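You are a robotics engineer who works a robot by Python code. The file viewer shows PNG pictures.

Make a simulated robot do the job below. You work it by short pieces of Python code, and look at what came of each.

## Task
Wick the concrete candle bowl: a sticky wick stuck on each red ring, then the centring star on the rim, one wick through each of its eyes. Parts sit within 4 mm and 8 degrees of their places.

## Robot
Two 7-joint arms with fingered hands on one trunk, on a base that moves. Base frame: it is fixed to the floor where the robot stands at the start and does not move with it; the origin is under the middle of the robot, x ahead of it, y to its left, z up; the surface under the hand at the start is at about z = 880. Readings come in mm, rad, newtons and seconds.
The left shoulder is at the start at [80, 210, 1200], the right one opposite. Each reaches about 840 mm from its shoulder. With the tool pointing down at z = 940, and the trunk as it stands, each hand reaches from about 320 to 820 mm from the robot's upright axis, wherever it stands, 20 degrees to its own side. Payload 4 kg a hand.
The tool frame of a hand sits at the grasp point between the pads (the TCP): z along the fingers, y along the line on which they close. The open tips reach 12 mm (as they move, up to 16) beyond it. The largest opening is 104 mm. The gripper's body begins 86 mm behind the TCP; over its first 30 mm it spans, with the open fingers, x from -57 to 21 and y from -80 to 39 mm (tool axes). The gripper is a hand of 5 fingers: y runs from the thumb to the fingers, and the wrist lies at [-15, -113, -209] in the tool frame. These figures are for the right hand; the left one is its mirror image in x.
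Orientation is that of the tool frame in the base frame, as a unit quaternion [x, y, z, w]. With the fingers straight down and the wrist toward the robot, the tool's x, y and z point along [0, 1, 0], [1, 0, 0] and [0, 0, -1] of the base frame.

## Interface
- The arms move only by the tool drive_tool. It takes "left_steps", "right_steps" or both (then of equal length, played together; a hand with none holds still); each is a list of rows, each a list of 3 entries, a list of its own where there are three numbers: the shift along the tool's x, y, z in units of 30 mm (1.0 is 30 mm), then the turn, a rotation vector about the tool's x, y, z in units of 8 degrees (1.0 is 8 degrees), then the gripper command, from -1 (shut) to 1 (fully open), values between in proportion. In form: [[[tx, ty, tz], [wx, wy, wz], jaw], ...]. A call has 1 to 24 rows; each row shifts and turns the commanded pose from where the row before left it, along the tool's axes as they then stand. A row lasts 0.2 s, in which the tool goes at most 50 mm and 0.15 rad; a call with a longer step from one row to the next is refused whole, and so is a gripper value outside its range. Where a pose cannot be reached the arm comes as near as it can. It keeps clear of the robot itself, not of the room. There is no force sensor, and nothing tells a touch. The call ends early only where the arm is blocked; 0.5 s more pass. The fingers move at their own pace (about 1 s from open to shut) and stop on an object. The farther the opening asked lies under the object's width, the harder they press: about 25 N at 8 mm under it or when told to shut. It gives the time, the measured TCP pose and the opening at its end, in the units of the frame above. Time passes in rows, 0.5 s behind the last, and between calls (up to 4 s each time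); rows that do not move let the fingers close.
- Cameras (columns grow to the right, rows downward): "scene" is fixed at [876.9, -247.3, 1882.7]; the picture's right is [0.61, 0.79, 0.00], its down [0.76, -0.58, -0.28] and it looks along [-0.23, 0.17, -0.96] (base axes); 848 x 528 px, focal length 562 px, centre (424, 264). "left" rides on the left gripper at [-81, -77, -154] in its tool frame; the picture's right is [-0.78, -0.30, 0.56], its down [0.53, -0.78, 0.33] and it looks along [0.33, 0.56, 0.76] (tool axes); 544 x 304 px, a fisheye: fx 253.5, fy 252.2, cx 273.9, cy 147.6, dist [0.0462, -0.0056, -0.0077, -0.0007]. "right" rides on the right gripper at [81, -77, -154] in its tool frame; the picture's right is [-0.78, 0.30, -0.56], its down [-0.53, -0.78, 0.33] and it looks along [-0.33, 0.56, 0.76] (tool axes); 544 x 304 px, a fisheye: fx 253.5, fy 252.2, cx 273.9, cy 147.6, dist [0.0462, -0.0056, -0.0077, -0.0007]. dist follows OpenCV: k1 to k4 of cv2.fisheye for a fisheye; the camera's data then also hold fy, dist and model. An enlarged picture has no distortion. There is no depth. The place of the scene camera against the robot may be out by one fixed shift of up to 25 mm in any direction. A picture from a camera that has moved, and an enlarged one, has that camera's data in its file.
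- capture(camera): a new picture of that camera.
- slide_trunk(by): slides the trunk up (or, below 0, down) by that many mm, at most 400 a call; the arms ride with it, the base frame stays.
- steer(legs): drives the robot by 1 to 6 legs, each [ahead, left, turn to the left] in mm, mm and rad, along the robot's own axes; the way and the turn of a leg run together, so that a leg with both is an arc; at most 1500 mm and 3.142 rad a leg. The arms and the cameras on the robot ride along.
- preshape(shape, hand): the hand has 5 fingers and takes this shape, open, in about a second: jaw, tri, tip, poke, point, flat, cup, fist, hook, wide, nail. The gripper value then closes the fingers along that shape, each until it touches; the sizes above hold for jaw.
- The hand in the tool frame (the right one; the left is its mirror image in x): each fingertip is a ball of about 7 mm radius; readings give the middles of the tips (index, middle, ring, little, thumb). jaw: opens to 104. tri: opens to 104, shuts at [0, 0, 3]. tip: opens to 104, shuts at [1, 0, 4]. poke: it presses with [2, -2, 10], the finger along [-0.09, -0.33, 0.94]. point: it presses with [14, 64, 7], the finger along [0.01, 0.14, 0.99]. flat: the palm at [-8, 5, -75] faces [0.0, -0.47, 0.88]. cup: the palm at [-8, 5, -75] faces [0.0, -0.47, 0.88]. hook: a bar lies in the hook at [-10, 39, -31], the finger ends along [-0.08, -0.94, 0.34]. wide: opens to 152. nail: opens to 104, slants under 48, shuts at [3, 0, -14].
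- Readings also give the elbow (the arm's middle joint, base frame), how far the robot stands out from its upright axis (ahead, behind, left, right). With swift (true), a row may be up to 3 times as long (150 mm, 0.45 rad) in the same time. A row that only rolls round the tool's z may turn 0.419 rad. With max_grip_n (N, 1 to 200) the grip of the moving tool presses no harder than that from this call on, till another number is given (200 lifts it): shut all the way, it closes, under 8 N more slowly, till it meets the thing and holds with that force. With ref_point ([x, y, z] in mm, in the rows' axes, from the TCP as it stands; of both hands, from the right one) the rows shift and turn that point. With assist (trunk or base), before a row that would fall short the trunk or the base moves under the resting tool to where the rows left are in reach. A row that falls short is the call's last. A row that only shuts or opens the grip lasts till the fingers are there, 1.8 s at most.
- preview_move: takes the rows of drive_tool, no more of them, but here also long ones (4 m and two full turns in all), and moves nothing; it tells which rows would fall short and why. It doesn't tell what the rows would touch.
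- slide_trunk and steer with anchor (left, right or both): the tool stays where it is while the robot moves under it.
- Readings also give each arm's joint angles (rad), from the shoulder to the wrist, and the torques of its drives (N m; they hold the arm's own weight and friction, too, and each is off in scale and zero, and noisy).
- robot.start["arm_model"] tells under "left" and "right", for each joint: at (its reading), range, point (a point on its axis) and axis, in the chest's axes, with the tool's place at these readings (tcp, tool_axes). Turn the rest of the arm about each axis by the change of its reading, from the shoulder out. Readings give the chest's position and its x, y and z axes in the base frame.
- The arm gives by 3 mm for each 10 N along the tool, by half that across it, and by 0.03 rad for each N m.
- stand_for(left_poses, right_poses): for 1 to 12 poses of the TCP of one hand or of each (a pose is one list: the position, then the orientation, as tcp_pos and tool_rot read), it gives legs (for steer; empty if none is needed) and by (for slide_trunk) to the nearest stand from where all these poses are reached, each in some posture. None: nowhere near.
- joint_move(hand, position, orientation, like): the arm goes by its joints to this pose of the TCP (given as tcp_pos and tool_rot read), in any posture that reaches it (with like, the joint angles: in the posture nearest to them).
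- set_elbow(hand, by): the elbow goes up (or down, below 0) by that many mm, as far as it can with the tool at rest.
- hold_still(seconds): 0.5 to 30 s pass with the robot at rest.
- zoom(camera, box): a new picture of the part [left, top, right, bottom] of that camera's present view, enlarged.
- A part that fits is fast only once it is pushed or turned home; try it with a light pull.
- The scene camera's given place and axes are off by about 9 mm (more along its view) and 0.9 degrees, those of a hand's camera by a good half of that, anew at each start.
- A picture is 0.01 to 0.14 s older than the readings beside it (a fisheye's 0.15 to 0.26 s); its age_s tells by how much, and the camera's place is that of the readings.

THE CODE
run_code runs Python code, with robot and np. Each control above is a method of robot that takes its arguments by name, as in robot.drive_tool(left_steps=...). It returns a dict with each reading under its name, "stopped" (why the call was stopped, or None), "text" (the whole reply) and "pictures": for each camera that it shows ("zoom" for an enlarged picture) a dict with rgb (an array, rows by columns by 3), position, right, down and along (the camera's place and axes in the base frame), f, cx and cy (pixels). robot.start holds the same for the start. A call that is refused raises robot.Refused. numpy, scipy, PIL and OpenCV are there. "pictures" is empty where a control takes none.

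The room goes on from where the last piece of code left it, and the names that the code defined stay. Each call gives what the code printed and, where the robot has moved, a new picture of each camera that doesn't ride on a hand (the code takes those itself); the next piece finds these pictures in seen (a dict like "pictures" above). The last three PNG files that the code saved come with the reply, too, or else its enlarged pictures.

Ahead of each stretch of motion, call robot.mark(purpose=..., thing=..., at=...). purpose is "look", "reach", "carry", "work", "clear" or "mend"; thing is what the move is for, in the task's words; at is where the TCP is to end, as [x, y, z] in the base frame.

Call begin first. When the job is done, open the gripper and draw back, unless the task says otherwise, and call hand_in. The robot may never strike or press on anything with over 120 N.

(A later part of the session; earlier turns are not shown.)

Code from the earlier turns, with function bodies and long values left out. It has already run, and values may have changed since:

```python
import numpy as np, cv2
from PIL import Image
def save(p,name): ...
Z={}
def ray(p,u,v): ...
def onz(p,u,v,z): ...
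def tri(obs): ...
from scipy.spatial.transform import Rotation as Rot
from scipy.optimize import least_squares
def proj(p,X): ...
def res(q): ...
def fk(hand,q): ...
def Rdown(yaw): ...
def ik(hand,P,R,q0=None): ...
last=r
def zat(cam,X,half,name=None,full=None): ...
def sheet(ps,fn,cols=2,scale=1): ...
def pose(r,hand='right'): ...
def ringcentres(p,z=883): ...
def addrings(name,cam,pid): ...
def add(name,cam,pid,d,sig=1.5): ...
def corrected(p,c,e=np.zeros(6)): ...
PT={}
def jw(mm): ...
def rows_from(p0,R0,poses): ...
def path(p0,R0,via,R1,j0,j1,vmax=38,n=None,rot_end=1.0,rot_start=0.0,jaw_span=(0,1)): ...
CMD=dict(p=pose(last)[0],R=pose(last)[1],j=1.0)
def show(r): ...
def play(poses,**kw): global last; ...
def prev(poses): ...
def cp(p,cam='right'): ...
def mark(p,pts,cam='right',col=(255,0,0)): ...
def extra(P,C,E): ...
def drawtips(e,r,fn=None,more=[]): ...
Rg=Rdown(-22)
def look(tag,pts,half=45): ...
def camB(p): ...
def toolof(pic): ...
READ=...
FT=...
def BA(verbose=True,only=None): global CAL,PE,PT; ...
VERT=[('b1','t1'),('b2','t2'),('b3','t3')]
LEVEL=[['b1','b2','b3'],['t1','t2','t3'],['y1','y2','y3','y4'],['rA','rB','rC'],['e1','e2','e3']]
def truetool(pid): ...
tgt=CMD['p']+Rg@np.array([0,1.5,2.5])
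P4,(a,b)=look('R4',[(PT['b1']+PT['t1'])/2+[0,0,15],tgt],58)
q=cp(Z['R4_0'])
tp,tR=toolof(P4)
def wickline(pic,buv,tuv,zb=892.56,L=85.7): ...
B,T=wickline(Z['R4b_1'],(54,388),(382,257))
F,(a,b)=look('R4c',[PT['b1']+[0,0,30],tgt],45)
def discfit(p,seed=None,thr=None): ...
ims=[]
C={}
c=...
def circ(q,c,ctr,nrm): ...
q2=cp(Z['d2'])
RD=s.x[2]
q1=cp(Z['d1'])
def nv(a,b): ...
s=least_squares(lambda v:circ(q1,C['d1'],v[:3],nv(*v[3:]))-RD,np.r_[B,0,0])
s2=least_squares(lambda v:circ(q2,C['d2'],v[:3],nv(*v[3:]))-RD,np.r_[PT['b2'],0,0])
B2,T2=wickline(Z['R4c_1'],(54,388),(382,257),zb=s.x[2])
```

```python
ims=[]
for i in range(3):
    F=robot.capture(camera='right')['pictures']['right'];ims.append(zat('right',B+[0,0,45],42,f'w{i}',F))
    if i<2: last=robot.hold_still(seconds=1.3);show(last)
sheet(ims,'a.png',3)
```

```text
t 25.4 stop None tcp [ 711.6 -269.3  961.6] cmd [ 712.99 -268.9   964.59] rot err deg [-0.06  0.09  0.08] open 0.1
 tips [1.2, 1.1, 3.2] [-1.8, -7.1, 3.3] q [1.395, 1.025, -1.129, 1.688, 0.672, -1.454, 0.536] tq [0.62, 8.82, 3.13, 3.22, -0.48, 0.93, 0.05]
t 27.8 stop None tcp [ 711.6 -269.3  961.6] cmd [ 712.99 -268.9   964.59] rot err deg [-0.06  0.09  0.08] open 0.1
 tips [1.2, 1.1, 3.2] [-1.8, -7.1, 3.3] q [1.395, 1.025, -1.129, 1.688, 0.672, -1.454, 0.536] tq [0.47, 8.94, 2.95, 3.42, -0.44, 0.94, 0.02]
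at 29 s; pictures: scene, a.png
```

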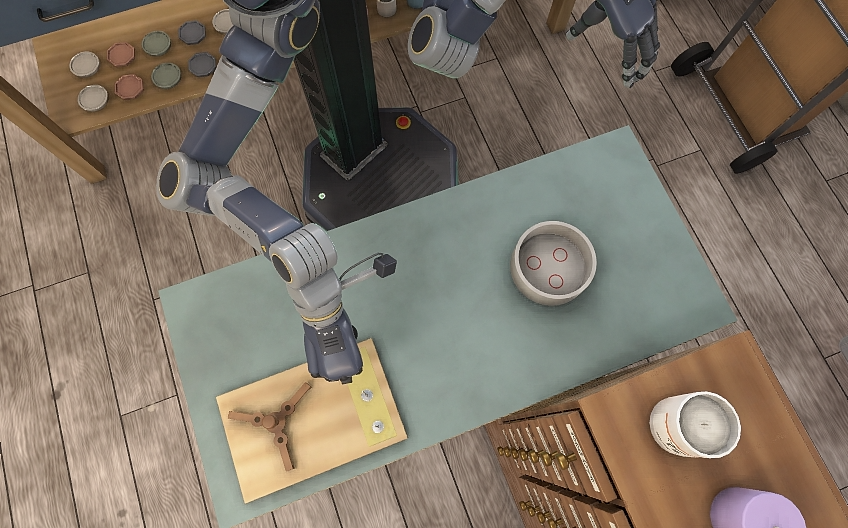

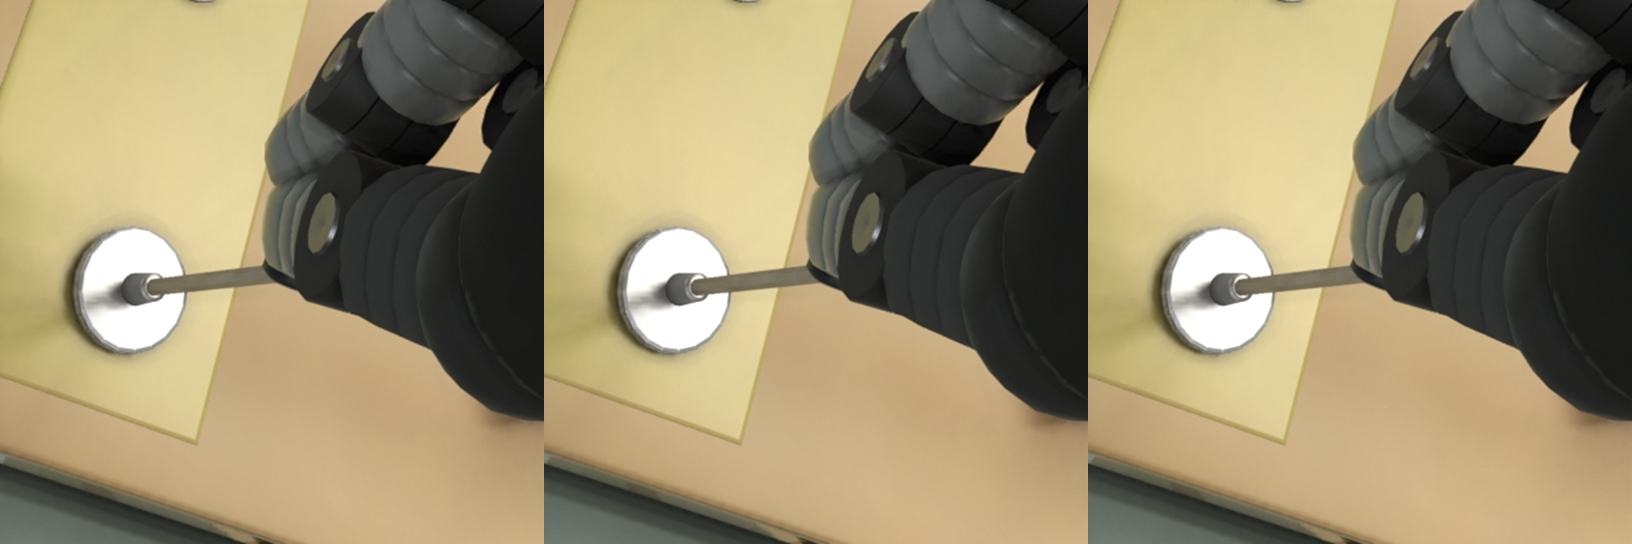

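```python
def intool(pic,u,v,x=None,y=None,z=None):
    tp,tR=toolof(pic);o,d=ray(cp(pic),u,v);o=tR.T@(o-tp);d=tR.T@d
    i,val=[(i,a) for i,a in enumerate((x,y,z)) if a is not None][0];return o+d*(val-o[i])/d[i]
print('R1 index DIP,PIP',intool(Z['R1index'],255,197,x=8),intool(Z['R1index'],362,140,x=9))
print('R2 index DIP',intool(Z['R2f'],323,18,x=8),'thumb IP',intool(Z['R2f'],203,456,x=9))
print('R3 index DIP,PIP',intool(Z['R3_0'],338,95,x=8),intool(Z['R3_0'],410,15,x=9),'thumb IP',intool(Z['R3_0'],270,345,x=9))
print('R4 index DIP,PIP',intool(Z['R4_0'],311,172,x=8),intool(Z['R4_0'],397,73,x=9),'thumb IP',intool(Z['R4_0'],298,291,x=9))
print('R4c index DIP,PIP',intool(Z['R4c_1'],352/1.4,225/1.4,x=8),intool(Z['R4c_1'],514/1.4,52/1.4,x=9),'thumb IP',intool(Z['R4c_1'],337/1.4,462/1.4,x=9))
print('w2 index DIP',intool(Z['w2'],335,60,x=8),'thumb IP',intool(Z['w2'],322,222,x=9))
p,R=pose(last)
a=zat('right',p,20,'w3',F)
sheet([drawtips(a,last),Z['R4f']],'a.png',2,1.4)
lp,lR=pose(last,'left');b=zat('left',lp+lR@np.array([0,58,-15]),32,'lidx');c=zat('left',lp+lR@np.array([0,-58,-5]),32,'lth');sheet([b,c],'b.png')
```

```text
R1 index DIP,PIP [ 8.   56.07 -7.57] [  9.    52.06 -27.92]
R2 index DIP [ 8.   31.99 -7.31] thumb IP [  9.   -32.64 -18.32]
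R3 index DIP,PIP [ 8.   22.18 -8.66] [  9.    31.68 -26.65] thumb IP [  9.   -26.43 -17.57]
R4 index DIP,PIP [ 8.    8.94 -5.76] [  9.    21.67 -26.01] thumb IP [  9.   -16.26 -17.9 ]
R4c index DIP,PIP [ 8.   10.5  -4.29] [  9.    21.72 -25.91] thumb IP [  9.   -17.09 -19.24]
w2 index DIP [ 8.    9.18 -5.25] thumb IP [  9.   -16.1  -18.47]
at 33 s; pictures: a.png, b.png
```

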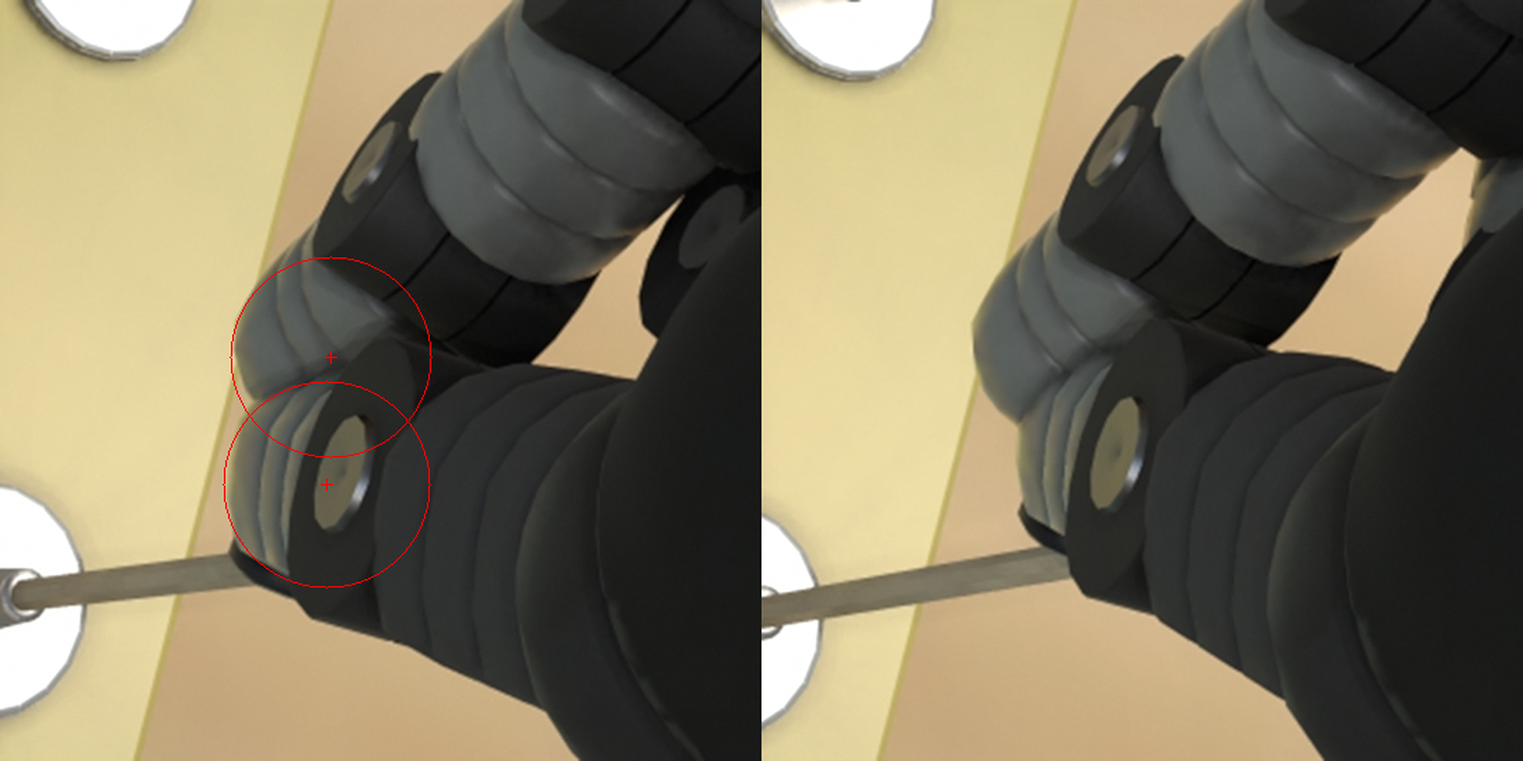

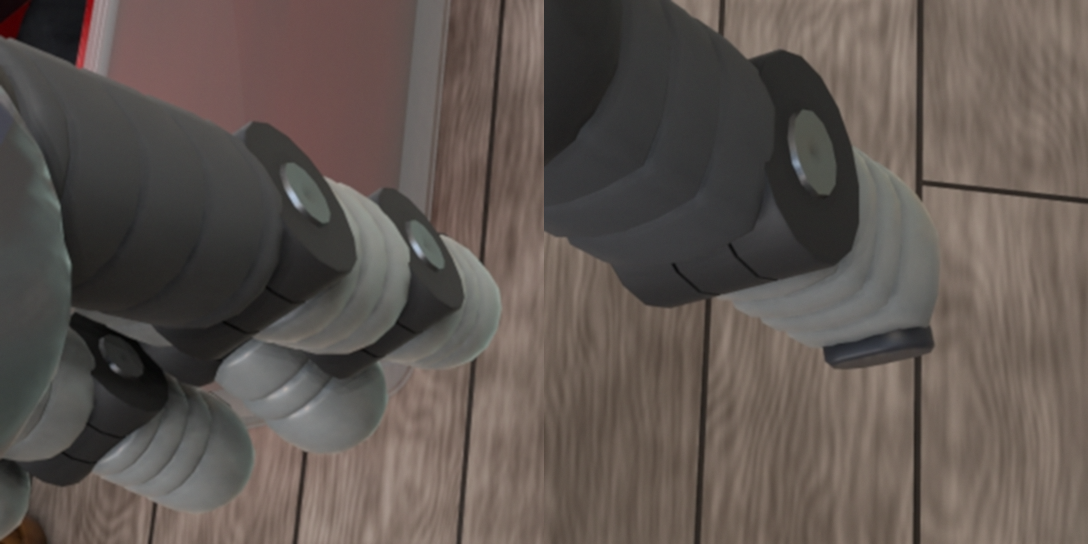

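```python
CMD['p']=np.array([711.6,-268.6,962.8])
tgt=CMD['p']+Rg@np.array([-7.0,-3.8,0])
robot.mark(purpose='mend',thing='wick',at=list(tgt))
p0=CMD['p'].copy()
play([(p0,Rg,jw(24)),((p0+tgt)/2,Rg,jw(24)),(tgt,Rg,jw(24))],max_grip_n=4)
P5,(a,b)=look('R5',[B+[0,0,55],(PT['b2']+PT['t2']+PT['b3']+PT['t3'])/4],58)
sheet([drawtips(a,last),b],'a.png');print(toolof(P5)[0])
```

```text
t 35.3 stop None tcp [ 705.5 -273.9  963. ] cmd [ 705.45 -273.67  962.8 ] rot err deg [-0.06  0.09  0.08] open 25.3
 tips [0.8, 19.1, 3.5] [0.4, -19.8, 3.4] q [1.417, 1.018, -1.126, 1.696, 0.677, -1.454, 0.517] tq [0.44, 8.74, 2.92, 3.76, -0.46, 0.86, 0.07]
[ 707.66 -274.89  961.84]
at 35 s; pictures: scene, a.png
```

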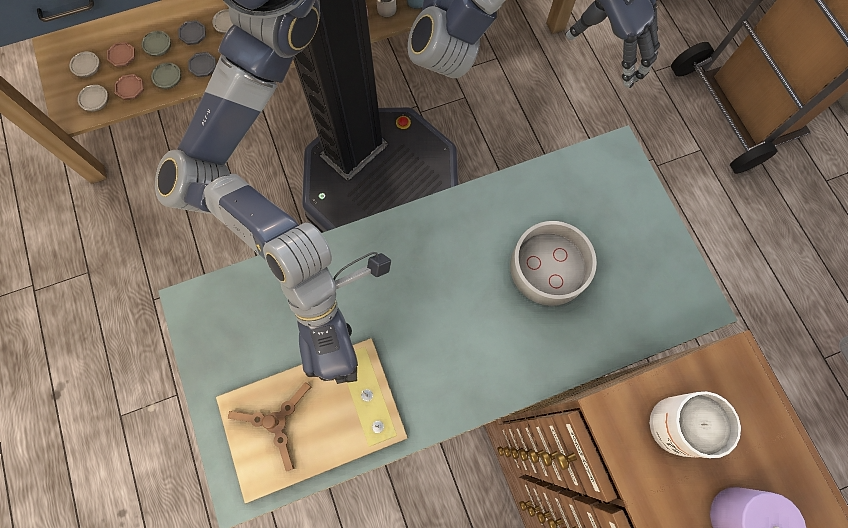

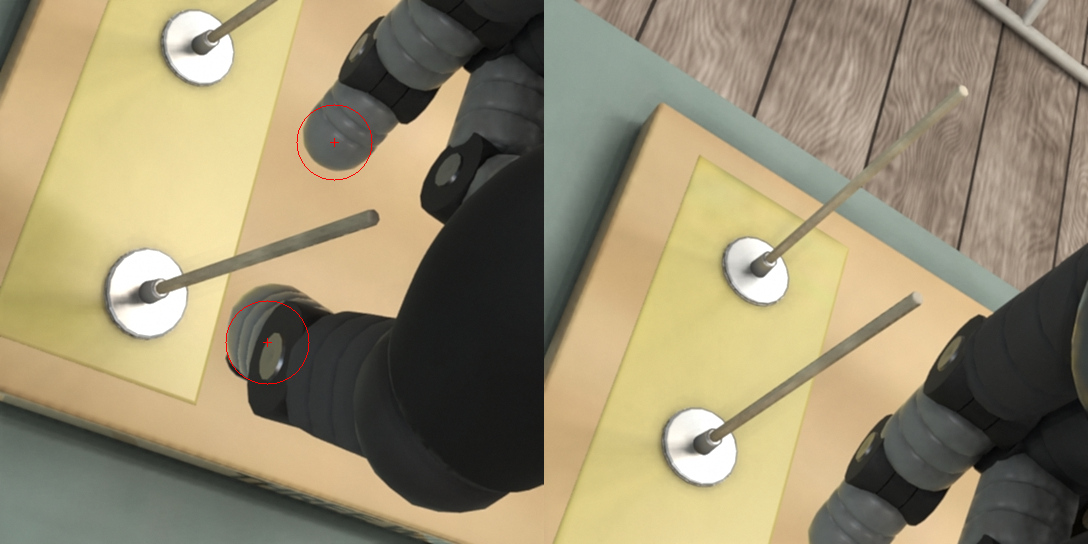

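```python
READ['R5']=(P5,pose(last))
F=robot.capture(camera='right')['pictures']['right'];print(F['position'],P5['position'])
p,R=pose(last)
a=zat('right',p+[0,0,-3],30,'R5f',F);b=zat('right',B+[0,0,10],24,'R5b',F)
sheet([a],'a.png',1,2);sheet([b],'b.png',1,2)
print(a['f'],b['f'])
```

```text
[ 666.7 -170.7 1115.7] [ 666.7 -170.7 1115.7]
2029.4 2029.4
at 35 s; pictures: a.png, b.png
```

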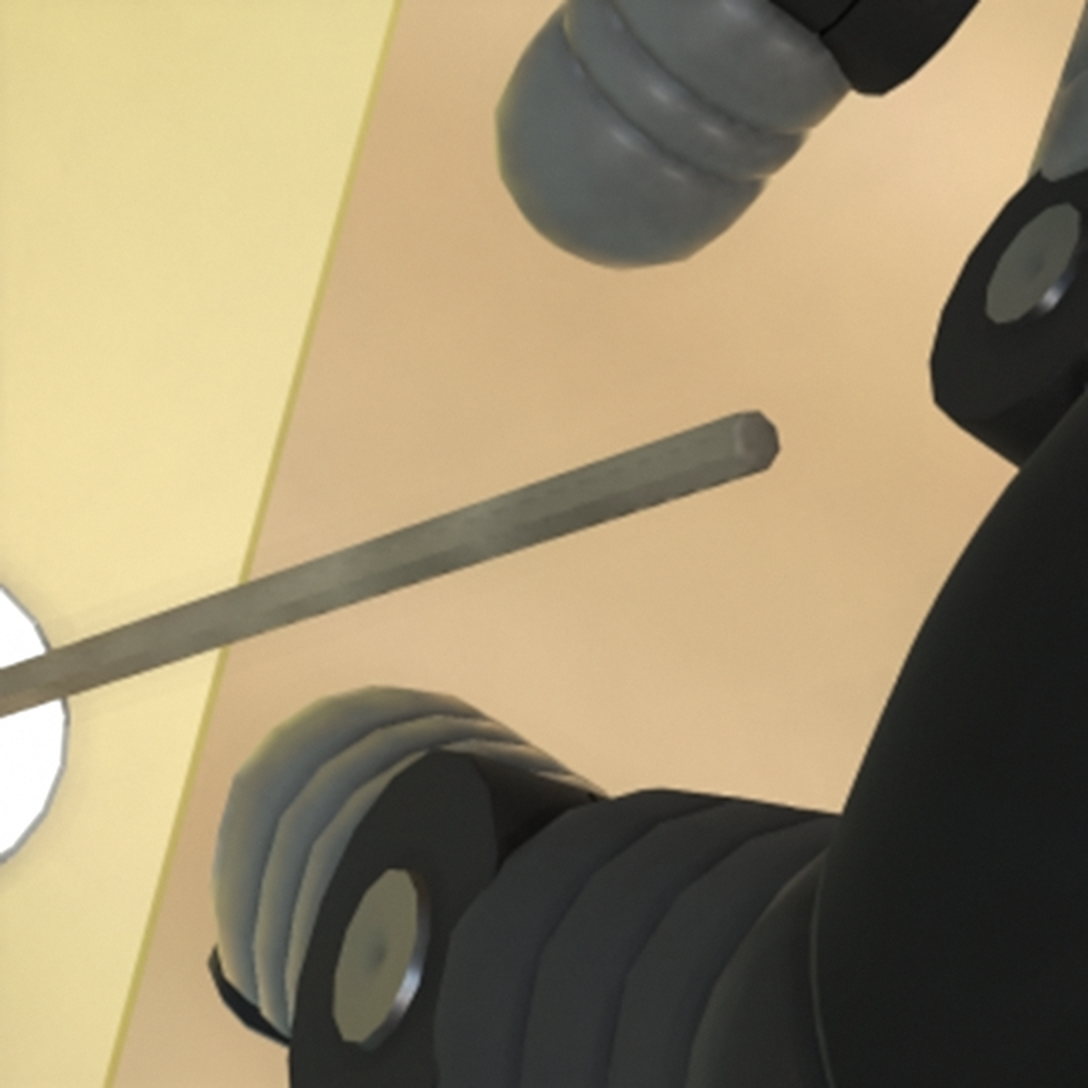

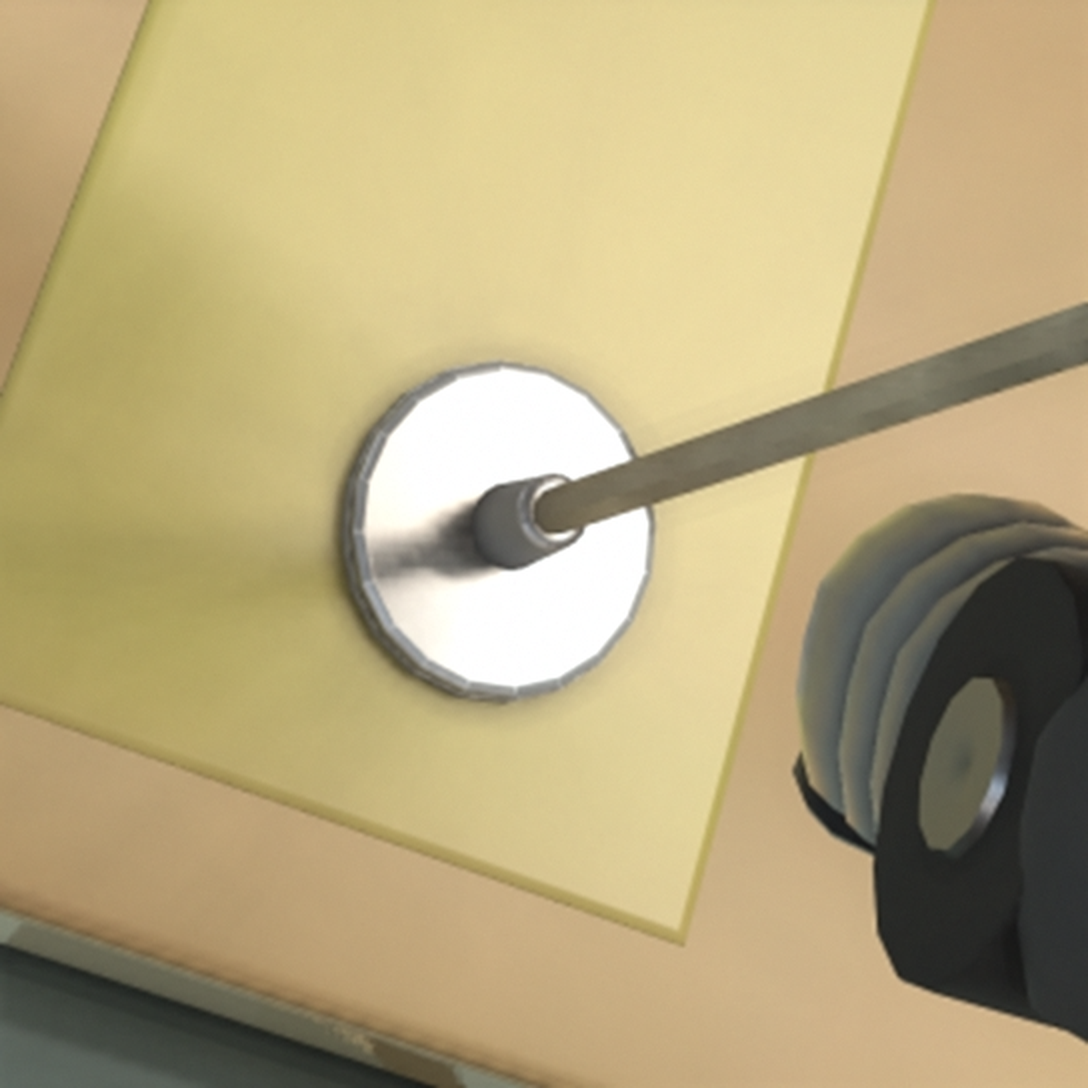

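```python
add('R5_1','right','R5',dict(b2=(157,446.5),b3=(212.5,270),t2=(371,298),t3=(419,90.5),y3=(155,155),y4=(303,247)))
add('R5b','right','R5',dict(bn=(251.5,265),y1=(342.5,472.5)),2)
add('R5f','right','R5',dict(tn=(378,220)),2)
FT+= [('R5f',np.array([0.8,19.1,3.5]),314,68,6),('R5f',np.array([0.4,-19.8,3.4]),194,430,9)]
FT[1]=('R2f',np.array([-0.1,-23.4,2.0]),205,419,9);FT[4]=('R3_0',np.array([-0.1,-13.2,1.3]),277,311,7)
PT['bn']=np.r_[B[:2],892.5];PT['tn']=np.r_[B[:2],978.2];VERT.append(('bn','tn'));LEVEL[0].append('bn');LEVEL[1].append('tn')
src=None
_old=BA.__code__
import types
BA.__code__=_old.replace(co_consts=tuple((1.0 if c==0.6 else c) if isinstance(c,float) else (tuple(1.0 if x==0.6 else x for x in c) if isinstance(c,tuple) else c) for c in _old.co_consts))
# the residual function is nested: patch its constants as well
def patch(code):
    return code.replace(co_consts=tuple(patch(c) if isinstance(c,types.CodeType) else (1.0 if isinstance(c,float) and c==0.6 else (tuple(1.0 if (isinstance(x,float) and x==0.6) else x for x in c) if isinstance(c,tuple) else c)) for c in code.co_consts))
BA.__code__=patch(_old)
BA(only='btr')
tp,tR=truetool('R5');print(tp,'wick in tool',tR.T@(PT['tn']-tp),tR.T@(PT['bn']-tp))
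for nm,t,u,v,s in FT: print(nm,proj(cp(Z[nm]),toolof(Z[nm])[0]+toolof(Z[nm])[1]@t)[0]-[u,v])
print('index seen',intool(Z['R5f'],314,68,z=3.3),'thumb seen',intool(Z['R5f'],194,430,z=3.0))
tp,tR=truetool('R3');print('first try',tR.T@(PT['t1']-tp),tR.T@(PT['b1']-tp))
```

```text
cost 30.724827793684383 291 123
b1 [ 712.73 -268.18  893.56] [0.8  1.09 1.83]
b2 [ 765.69 -282.87  893.56] [0.85 1.14 1.84]
b3 [ 818.69 -297.6   893.56] [0.96 1.21 1.84]
bn [ 705.2  -272.41  893.55] [0.8  1.11 1.84]
rA [752.64  97.28 893.01] [1.55 1.49 2.7 ]
rB [769.58 146.22 893.  ] [1.69 1.59 2.7 ]
rC [803.46 106.9  893.  ] [1.68 1.54 2.7 ]
t1 [ 712.81 -268.16  979.07] [0.78 1.06 1.66]
t2 [ 765.77 -282.78  979.05] [0.86 1.11 1.67]
t3 [ 818.7  -297.71  979.09] [0.97 1.19 1.67]
tn [ 705.38 -272.54  979.09] [0.79 1.1  1.67]
scene [-7.81  2.08 10.59] [ 0.63  0.3  -0.96] sd [3.55 4.27 2.58] [0.25 0.23 0.23]
left [-0.23  1.34 -1.09] [-0.14 -0.12 -0.04] sd [2.32 2.28 2.34] [0.25 0.24 0.25]
right [ 3.09 -1.16 -3.46] [-0.45 -0.53  0.21] sd [0.55 0.57 1.83] [0.13 0.13 0.15]
R0 [-0.57  0.02 -0.11] [ 0.04 -0.04  0.05]
R1 [-1.24 -0.62 -0.22] [-0.02  0.08 -0.07]
R2 [ 1.05 -0.74 -1.54] [-0.    0.01  0.01]
R3 [-0.88 -0.12  2.44] [-0.03  0.05 -0.01]
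R5 [0.12 1.07 0.11] [0.05 0.   0.03]
s [-0.02 -0.02 -0.05] [0.02 0.   0.02]
[ 707.83 -273.66  961.86] wick in tool [  0.11  -2.7  -17.23] [ 0.25 -2.88 68.31]
R2f [4.42 2.31]
R2f [ 1.51 12.03]
R1index [3.65 1.54]
R3_0 [-1.21 -1.94]
R3_0 [ 6.19 -2.38]
R5f [-1.67 -1.41]
R5f [-4.52  0.47]
index seen [ 0.65 18.96  3.3 ] thumb seen [  0.17 -19.7    3.  ]
first try [  0.95   1.31 -11.08] [ 0.98  1.27 74.43]
at 35 s; pictures: none, as the robot has not moved
```

```python
tgt=CMD['p']+Rg@np.array([-0.3,-2.2,0])
robot.mark(purpose='mend',thing='wick',at=list(tgt))
play([(tgt,Rg,jw(24)),(tgt,Rg,jw(16)),(tgt,Rg,jw(16)),(tgt,Rg,jw(16))],max_grip_n=4)
P6=robot.capture(camera='right')['pictures']['right'];p,R=pose(last)
a=zat('right',p+[0,0,-3],30,'R6f',P6);b=zat('right',B+[0,0,10],24,'R6b',P6)
print(toolof(P6)[0],a['cx'],a['cy'],Z['R5f']['cx'],Z['R5f']['cy'],b['cx'],b['cy'],Z['R5b']['cx'],Z['R5b']['cy'])
sheet([a],'a.png',1,2);sheet([b],'b.png',1,2)
```

```text
t 36.7 stop None tcp [ 704.1 -274.1  963.5] cmd [ 703.3  -273.12  962.8 ] rot err deg [-0.06  0.09  0.08] open 14.0
 tips [0.7, 16.5, 4.2] [0.3, -16.1, 3.6] q [1.422, 1.014, -1.127, 1.707, 0.675, -1.457, 0.518] tq [0.47, 8.65, 2.97, 3.5, -0.45, 0.92, 0.03]
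[ 704.53 -272.47  961.86] 270.8 -119.6 296.0 -136.7 562.5 -206.2 588.6 -232.9
at 37 s; pictures: scene, a.png, b.png
```

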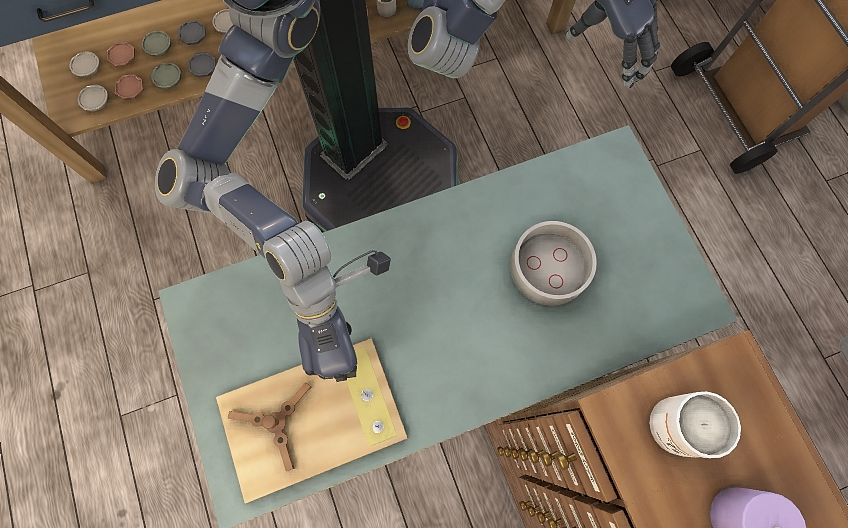

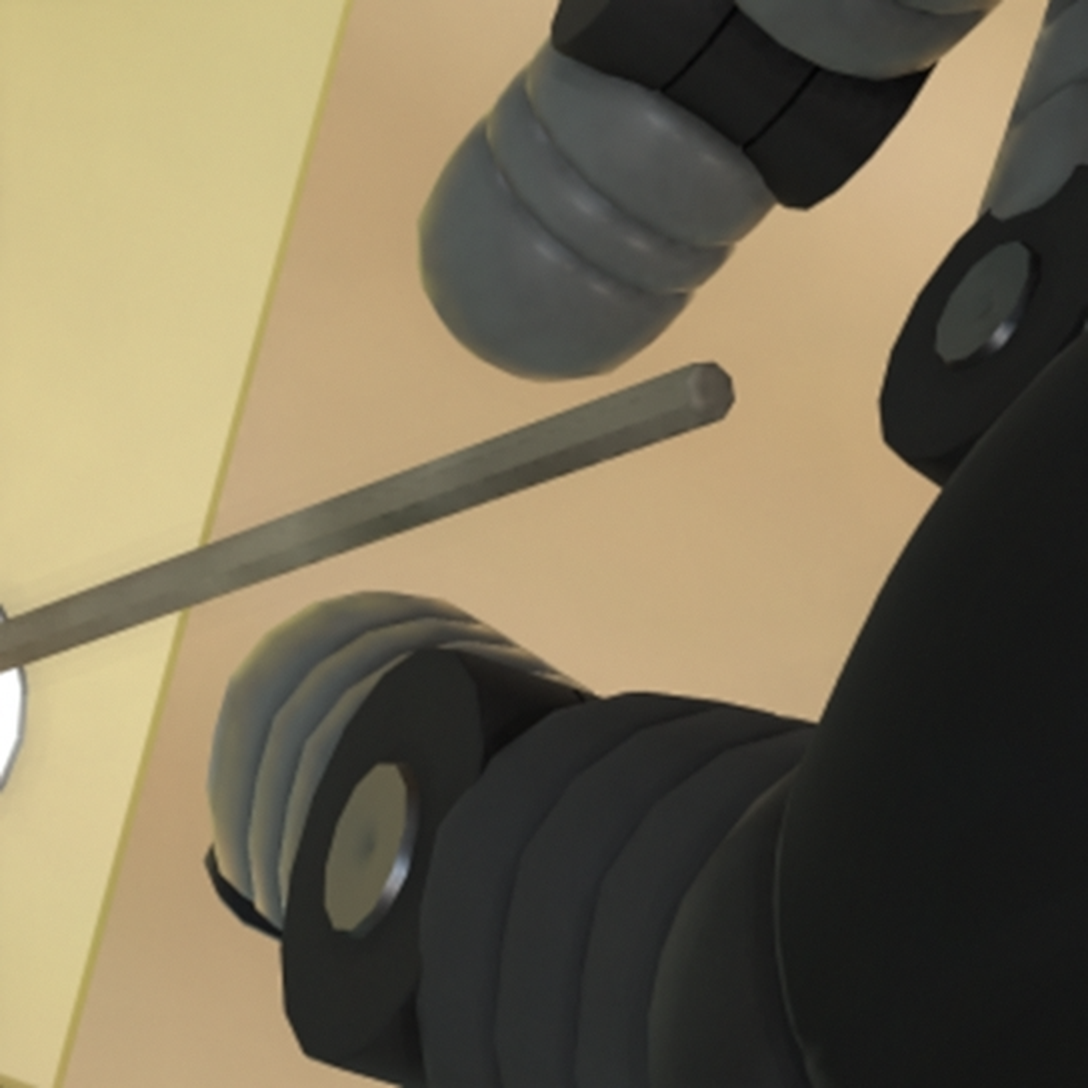

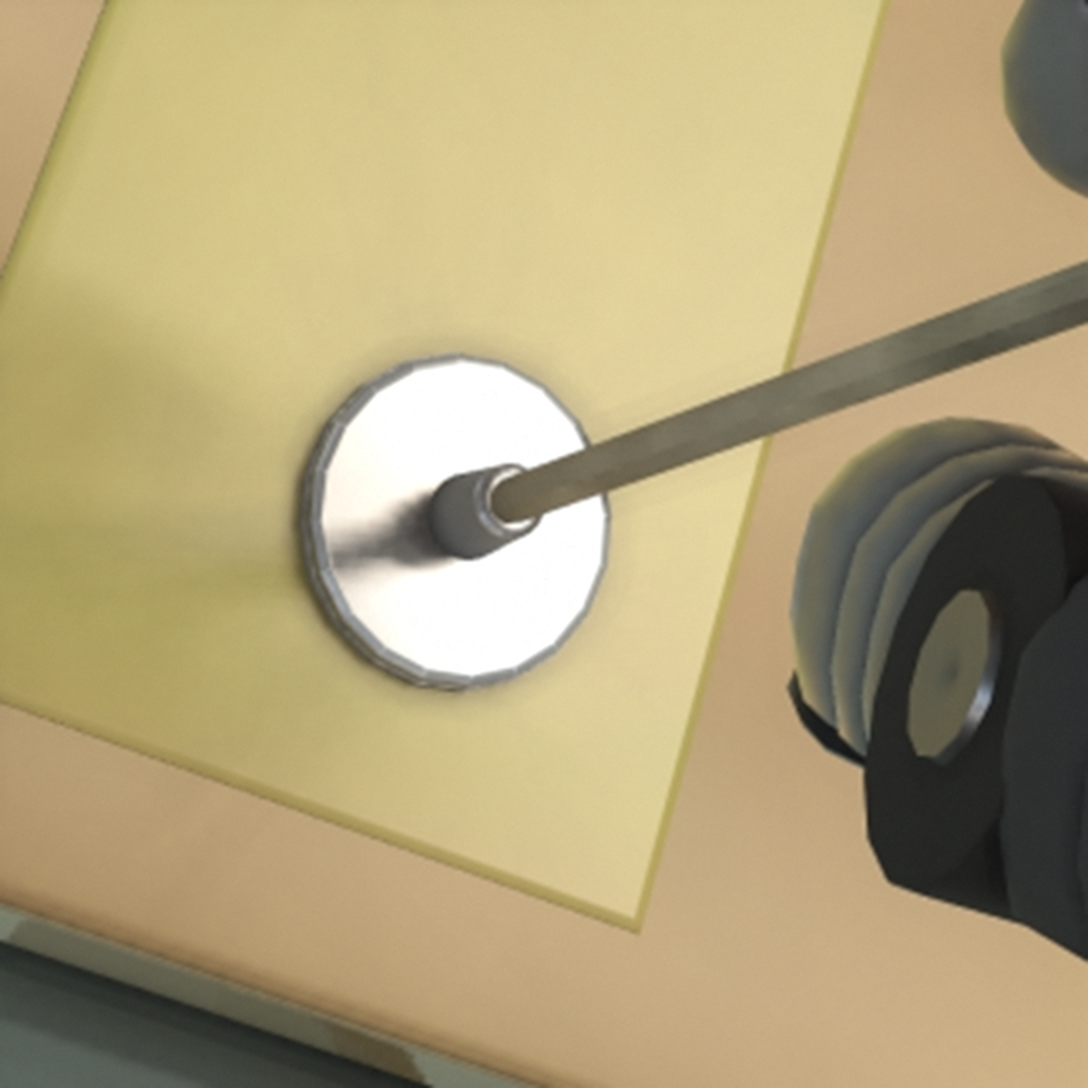

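```python
def wick_tool(pb,buv,pt,tuv,L=85.55):
    # upright wick of known length: base and top rays -> place in the tool frame
    tp,tR=toolof(pb);o,d1=ray(cp(pb),*buv);_,d2=ray(cp(pt),*tuv)
    s=np.linalg.lstsq(np.c_[-d1,d2],np.array([0,0,L]),rcond=None)[0]
    return tR.T@(o+s[0]*d1-tp),tR.T@(o+s[1]*d2-tp)
print('R3',*wick_tool(Z['R3_0'],(130,292.5),Z['R3_0'],(344,215)),intool(Z['R3_0'],317,181,z=3.5),intool(Z['R3_0'],277,311,z=3))
print('R5',*wick_tool(Z['R5b'],(251.5,265),Z['R5f'],(378,220)))
print('R6',*wick_tool(Z['R6b'],(230,260),Z['R6f'],(355.5,195.5)),intool(Z['R6f'],275.5,124,z=3.5),intool(Z['R6f'],192,383,z=3))
```

```text
R3 [ 0.7   1.73 75.32] [  0.66   1.71 -10.23] [ 0.74 12.01  3.5 ] [  0.   -13.43   3.  ]
R5 [ 0.53 -3.2  67.51] [  0.52  -3.06 -18.03]
R6 [ 1.68  0.32 67.24] [  1.68   0.38 -18.31] [ 0.54 14.47  3.5 ] [  0.1  -13.39   3.  ]
at 37 s; pictures: none, as the robot has not moved
```

```python
tgt=CMD['p']+Rg@np.array([0.8,0,0])
robot.mark(purpose='mend',thing='wick',at=list(tgt))
play([(tgt,Rg,jw(16)),(tgt,Rg,-1),(tgt,Rg,-1),(tgt,Rg,-1)],max_grip_n=4)
P7=robot.capture(camera='right')['pictures']['right'];p,R=pose(last)
a=zat('right',p+[0,0,-3],30,'R7f',P7);b=zat('right',B+[0,0,10],24,'R7b',P7)
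sheet([b,a],'a.png',2,1.5)
```

```text
t 38.3 stop None tcp [ 704.1 -274.1  963.5] cmd [ 703.6  -272.38  962.8 ] rot err deg [-0.06  0.09  0.08] open 0.1
 tips [0.9, 7.1, 4.0] [0.0, -5.6, 3.1] q [1.424, 1.014, -1.129, 1.707, 0.675, -1.457, 0.518] tq [0.54, 8.34, 2.46, 3.43, -0.43, 0.86, 0.08]
at 38 s; pictures: scene, a.png
```

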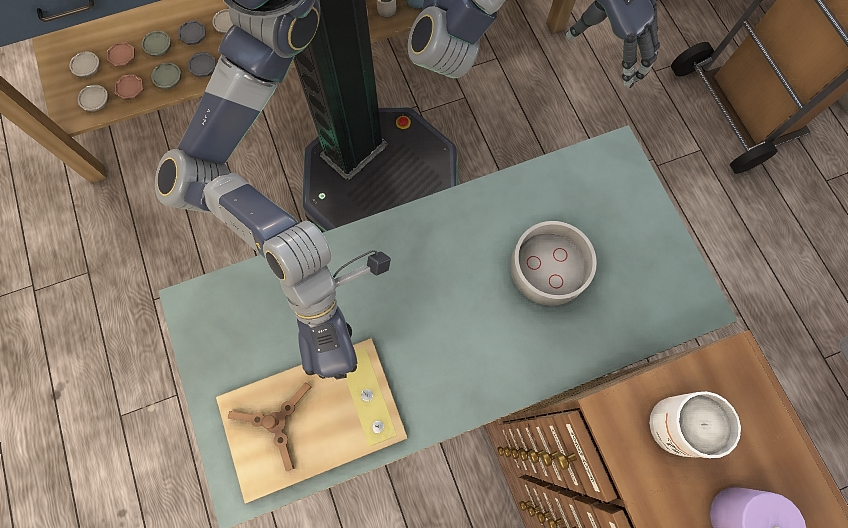

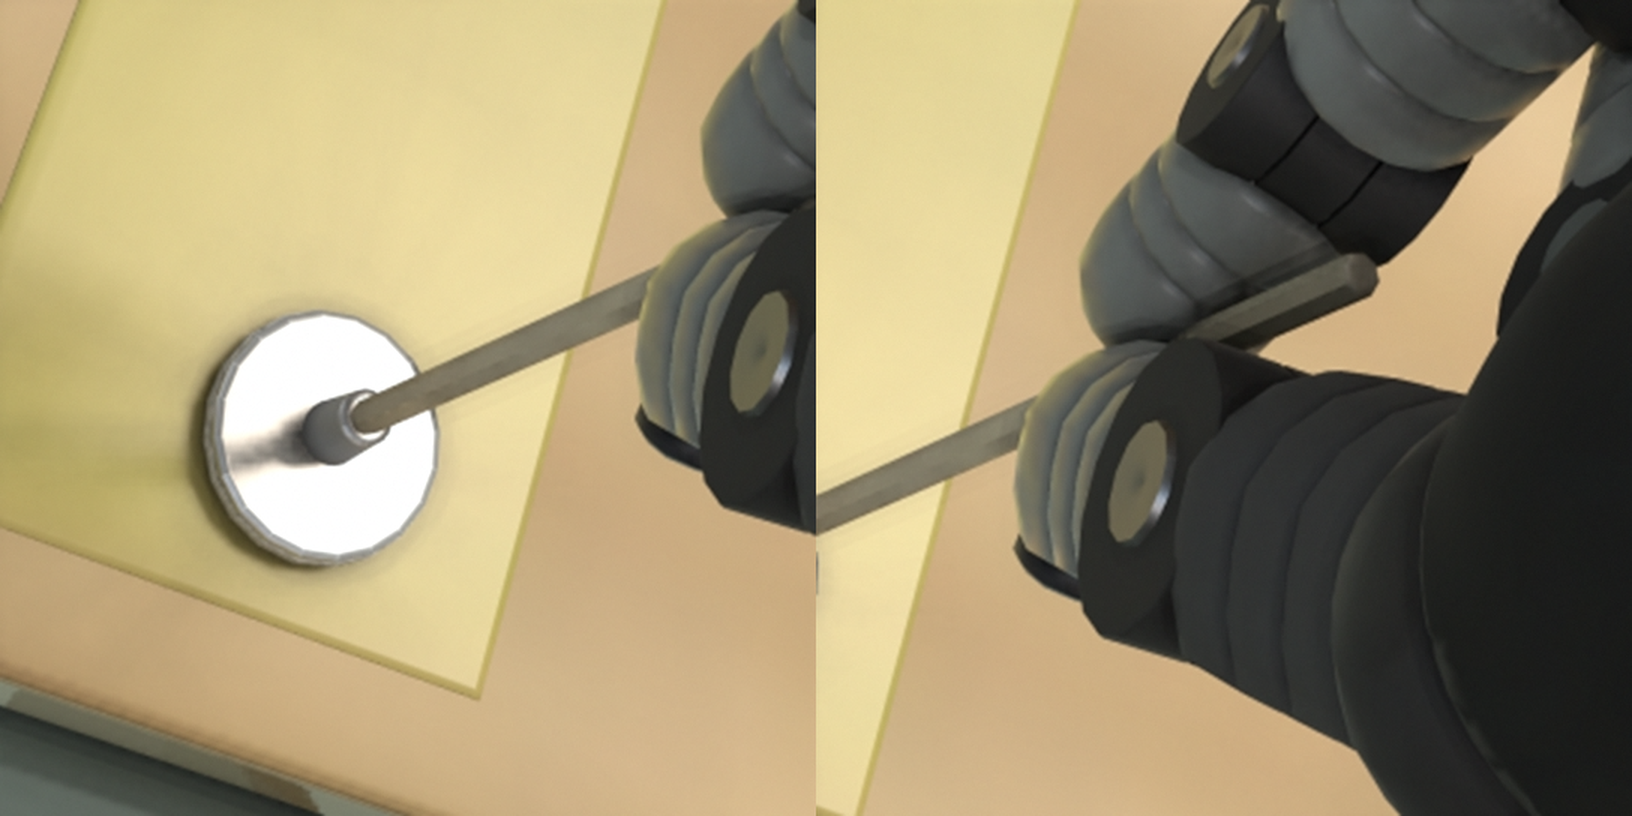

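```python
def wick3d(pb,pt,tuv,L=85.55,guess=None):
    c=discfit(pb);q=cp(pb);tp,tR=toolof(pb);o,d=ray(cp(pt),*tuv)
    def top(Bc):
        w=o-Bc;bb=w@d;return o+d*(-bb-np.sqrt(bb*bb-(w@w-L*L)))
    def f(v):
        n=top(v)-v;return circ(q,c,v,n/np.linalg.norm(n))-RD
    g=tp+tR@np.array([0,0,68.]) if guess is None else guess
    s=least_squares(f,g,loss='soft_l1',f_scale=.15);Bc=s.x;T=top(Bc);b,t=tR.T@(Bc-tp),tR.T@(T-tp)
    print('base',b,'top',t,'at z=3.5',b+(t-b)*(3.5-b[2])/(t[2]-b[2]),'tilt',np.degrees((t-b)[:2]/L),'rms',s.fun.std(),'world',Bc,T);return Bc,T
wick3d(Z['R6b'],Z['R6f'],(355.5,195.5));wick3d(Z['R7b'],Z['R7f'],(362.7,184))
P8=robot.capture(camera='right')['pictures']['right']
a=zat('right',p+[0,0,-3],30,'R8f',P8);b=zat('right',B+[0,0,10],24,'R8b',P8)
sheet([b,a],'a.png',2,1.5);print(np.abs(a['rgb'].astype(int)-Z['R7f']['rgb']).mean())
```

```text
code29:5: RuntimeWarning: invalid value encountered in sqrt
  w=o-Bc;bb=w@d;return o+d*(-bb-np.sqrt(bb*bb-(w@w-L*L)))
base [-1.16  2.86 74.13] top [ -2.2    4.19 -11.4 ] at z=3.5 [-2.01  3.96  3.5 ] tilt [-0.7   0.89] rms 0.8873902142509305 world [ 706.82 -274.63  887.73] [ 707.58 -276.07  973.26]
base [ 0.77 -2.95 68.69] top [  0.43   2.64 -16.68] at z=3.5 [0.51 1.32 3.5 ] tilt [-0.23  3.74] rms 0.1421191299271594 world [ 702.18 -270.56  893.18] [ 707.13 -272.95  978.55]
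6.356919514129181
at 38 s; pictures: a.png
```

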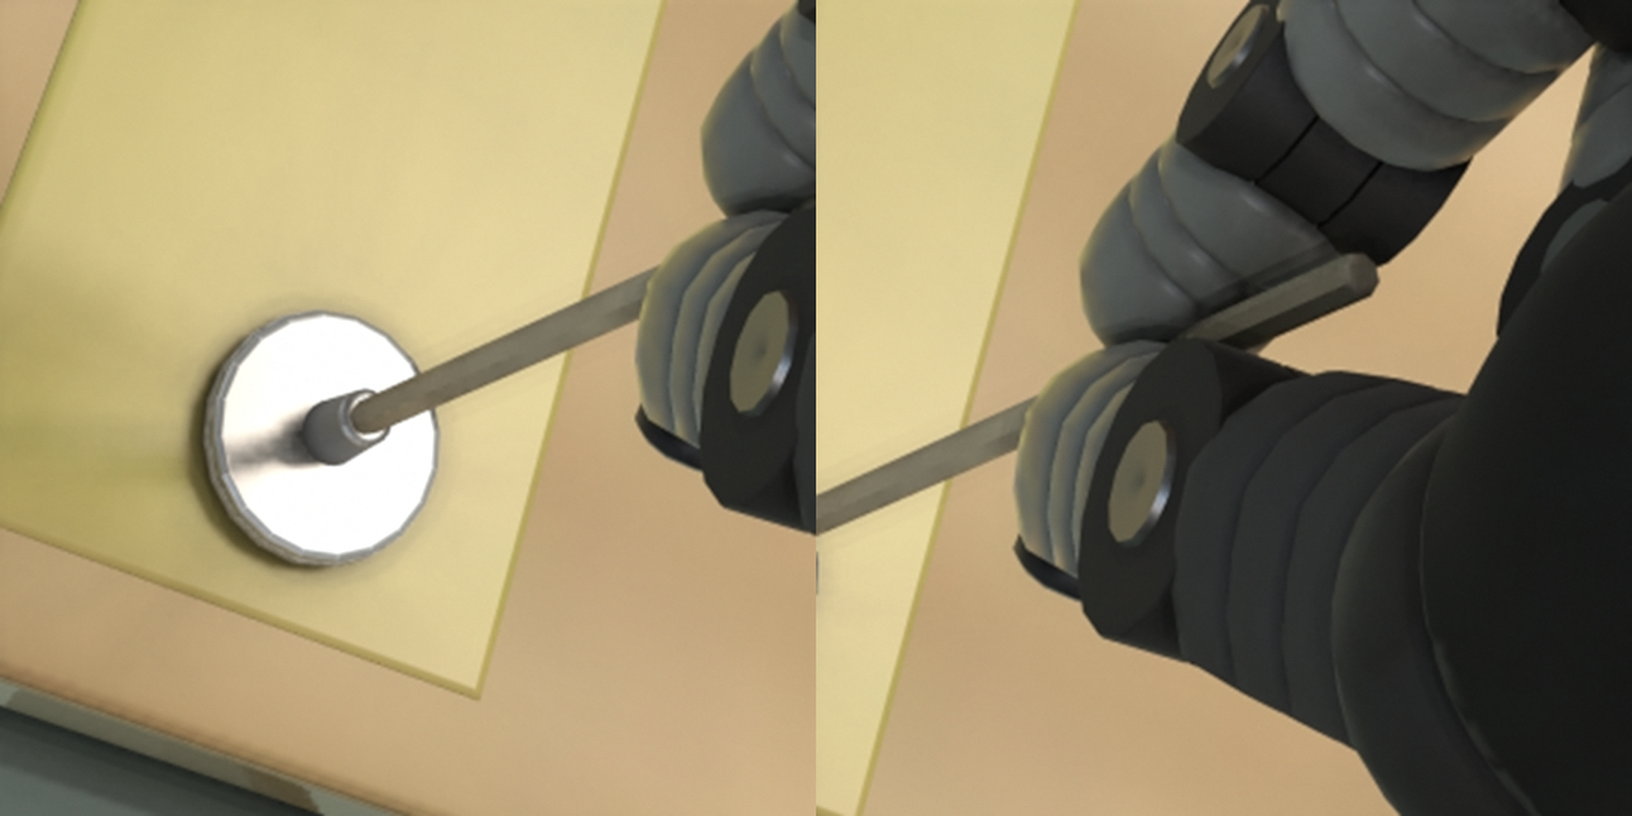

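```python
tgt=CMD['p']+[0,0,8]
robot.mark(purpose='carry',thing='wick',at=list(tgt))
play([(CMD['p']+[0,0,3],Rg,-1),(tgt,Rg,-1)]+[(tgt,Rg,-1)]*6)
def held(tag):
    F=robot.capture(camera='right')['pictures']['right'];p,R=toolof(F)
    a=zat('right',p+R@np.array([0,0,0.]),30,tag+'f',F);b=zat('right',p+R@np.array([0,-2,62.]),24,tag+'b',F)
    return F,a,b
P9,a,b=held('R9');sheet([b,a],'a.png',2,1.5)
```

```text
t 40.0 stop None tcp [ 704.  -271.7  970.6] cmd [ 703.6  -272.38  970.8 ] rot err deg [-0.06  0.09  0.08] open 0.1
 tips [0.9, 7.1, 4.0] [0.0, -5.6, 3.1] q [1.414, 1.03, -1.112, 1.709, 0.689, -1.477, 0.522] tq [0.78, 9.18, 2.61, 3.4, -0.46, 0.92, 0.08]
at 40 s; pictures: scene, a.png
```

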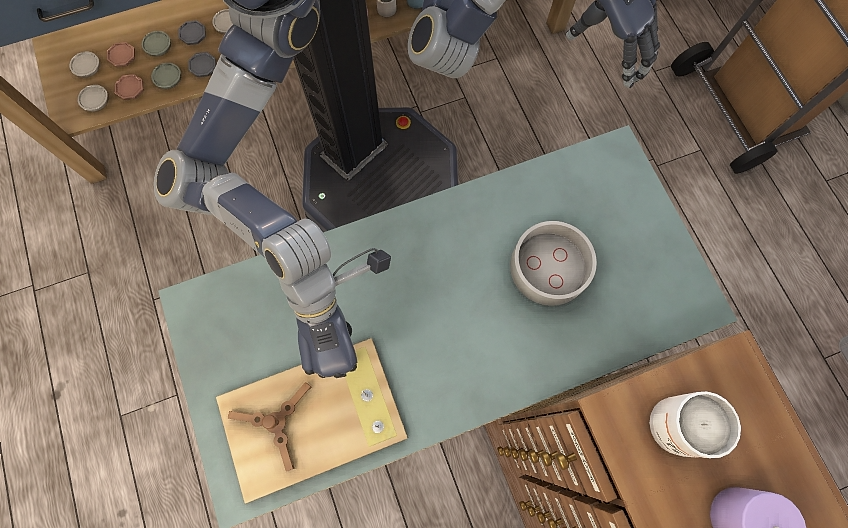

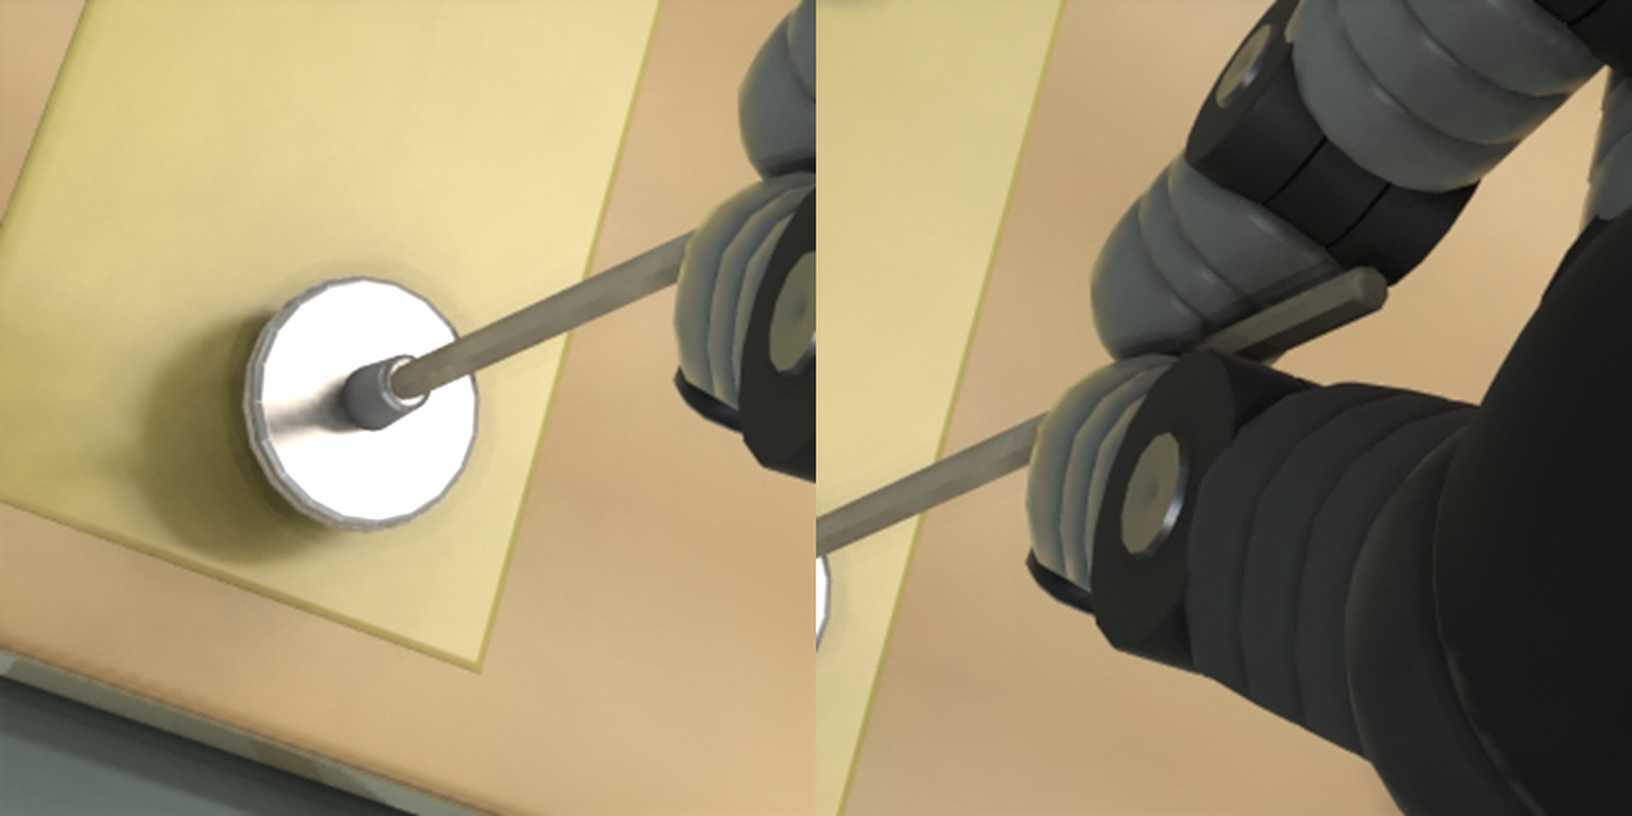

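```python
Bc,T=wick3d(Z['R9b'],Z['R9f'],(368.7,192.7))
tp,tR=toolof(P9);wb=tR.T@(Bc-tp);wt=tR.T@(T-tp)
def upright(yaw,wb,wt):
    R0=Rdown(yaw);a=R0@(wt-wb);a/=np.linalg.norm(a);ax=np.cross(a,[0,0,1.]);return Rot.from_rotvec(ax/np.linalg.norm(ax)*np.arcsin(np.linalg.norm(ax))).as_matrix()@R0
Rp=upright(15,wb,wt)
tgt=np.r_[PT['rB'][:2],955]-Rp@wb
ps=path(CMD['p'],CMD['R'],[CMD['p']+[2,15,35],[730,-120,1030],[760,70,1032],tgt],Rp,-1,-1,vmax=34,rot_start=.08,rot_end=.9)
ps+=[ps[-1]]*2
print(tgt);pv=prev(ps)
if 'every row' in pv['text']:
    robot.mark(purpose='carry',thing='wick',at=list(tgt));play(ps)
    P10,a,b=held('R10');c=zat('right',[775,117,905],62,'R10bowl',P10);sheet([b,a],'a.png',2,1.5);sheet([c],'b.png',1,2)
```

```text
base [ 0.42 -3.2  69.01] top [  0.45   2.65 -16.34] at z=3.5 [0.44 1.29 3.5 ] tilt [0.02 3.92] rms 0.1449958583255827 world [ 701.82 -269.55  902.01] [ 707.34 -271.66  987.35]
[ 768.22  145.39 1024.07]
20 every row is in reach
right fingertips at the last pose, as now bent (base frame): [[776.0, 148.0, 1020.0], [764.0, 136.0, 1077.0], [766.0, 119.0, 1084.0], [767.0, 108.0, 1091.0], [763.0, 144.0, 1020.0]]
t 44.1 stop None tcp [ 769.4  146.6 1023.6] cmd [ 768.22  145.39 1024.07] rot err deg [-0.22  0.13 -0.12] open 0.1
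 tips [0.9, 7.1, 4.0] [-0.7, -6.4, 4.0] q [0.424, 1.292, -1.152, 1.504, 0.712, -1.459, 0.791] tq [0.78, 10.18, 3.53, 2.59, -0.63, 0.85, 0.09]
at 44 s; pictures: scene, a.png, b.png
```

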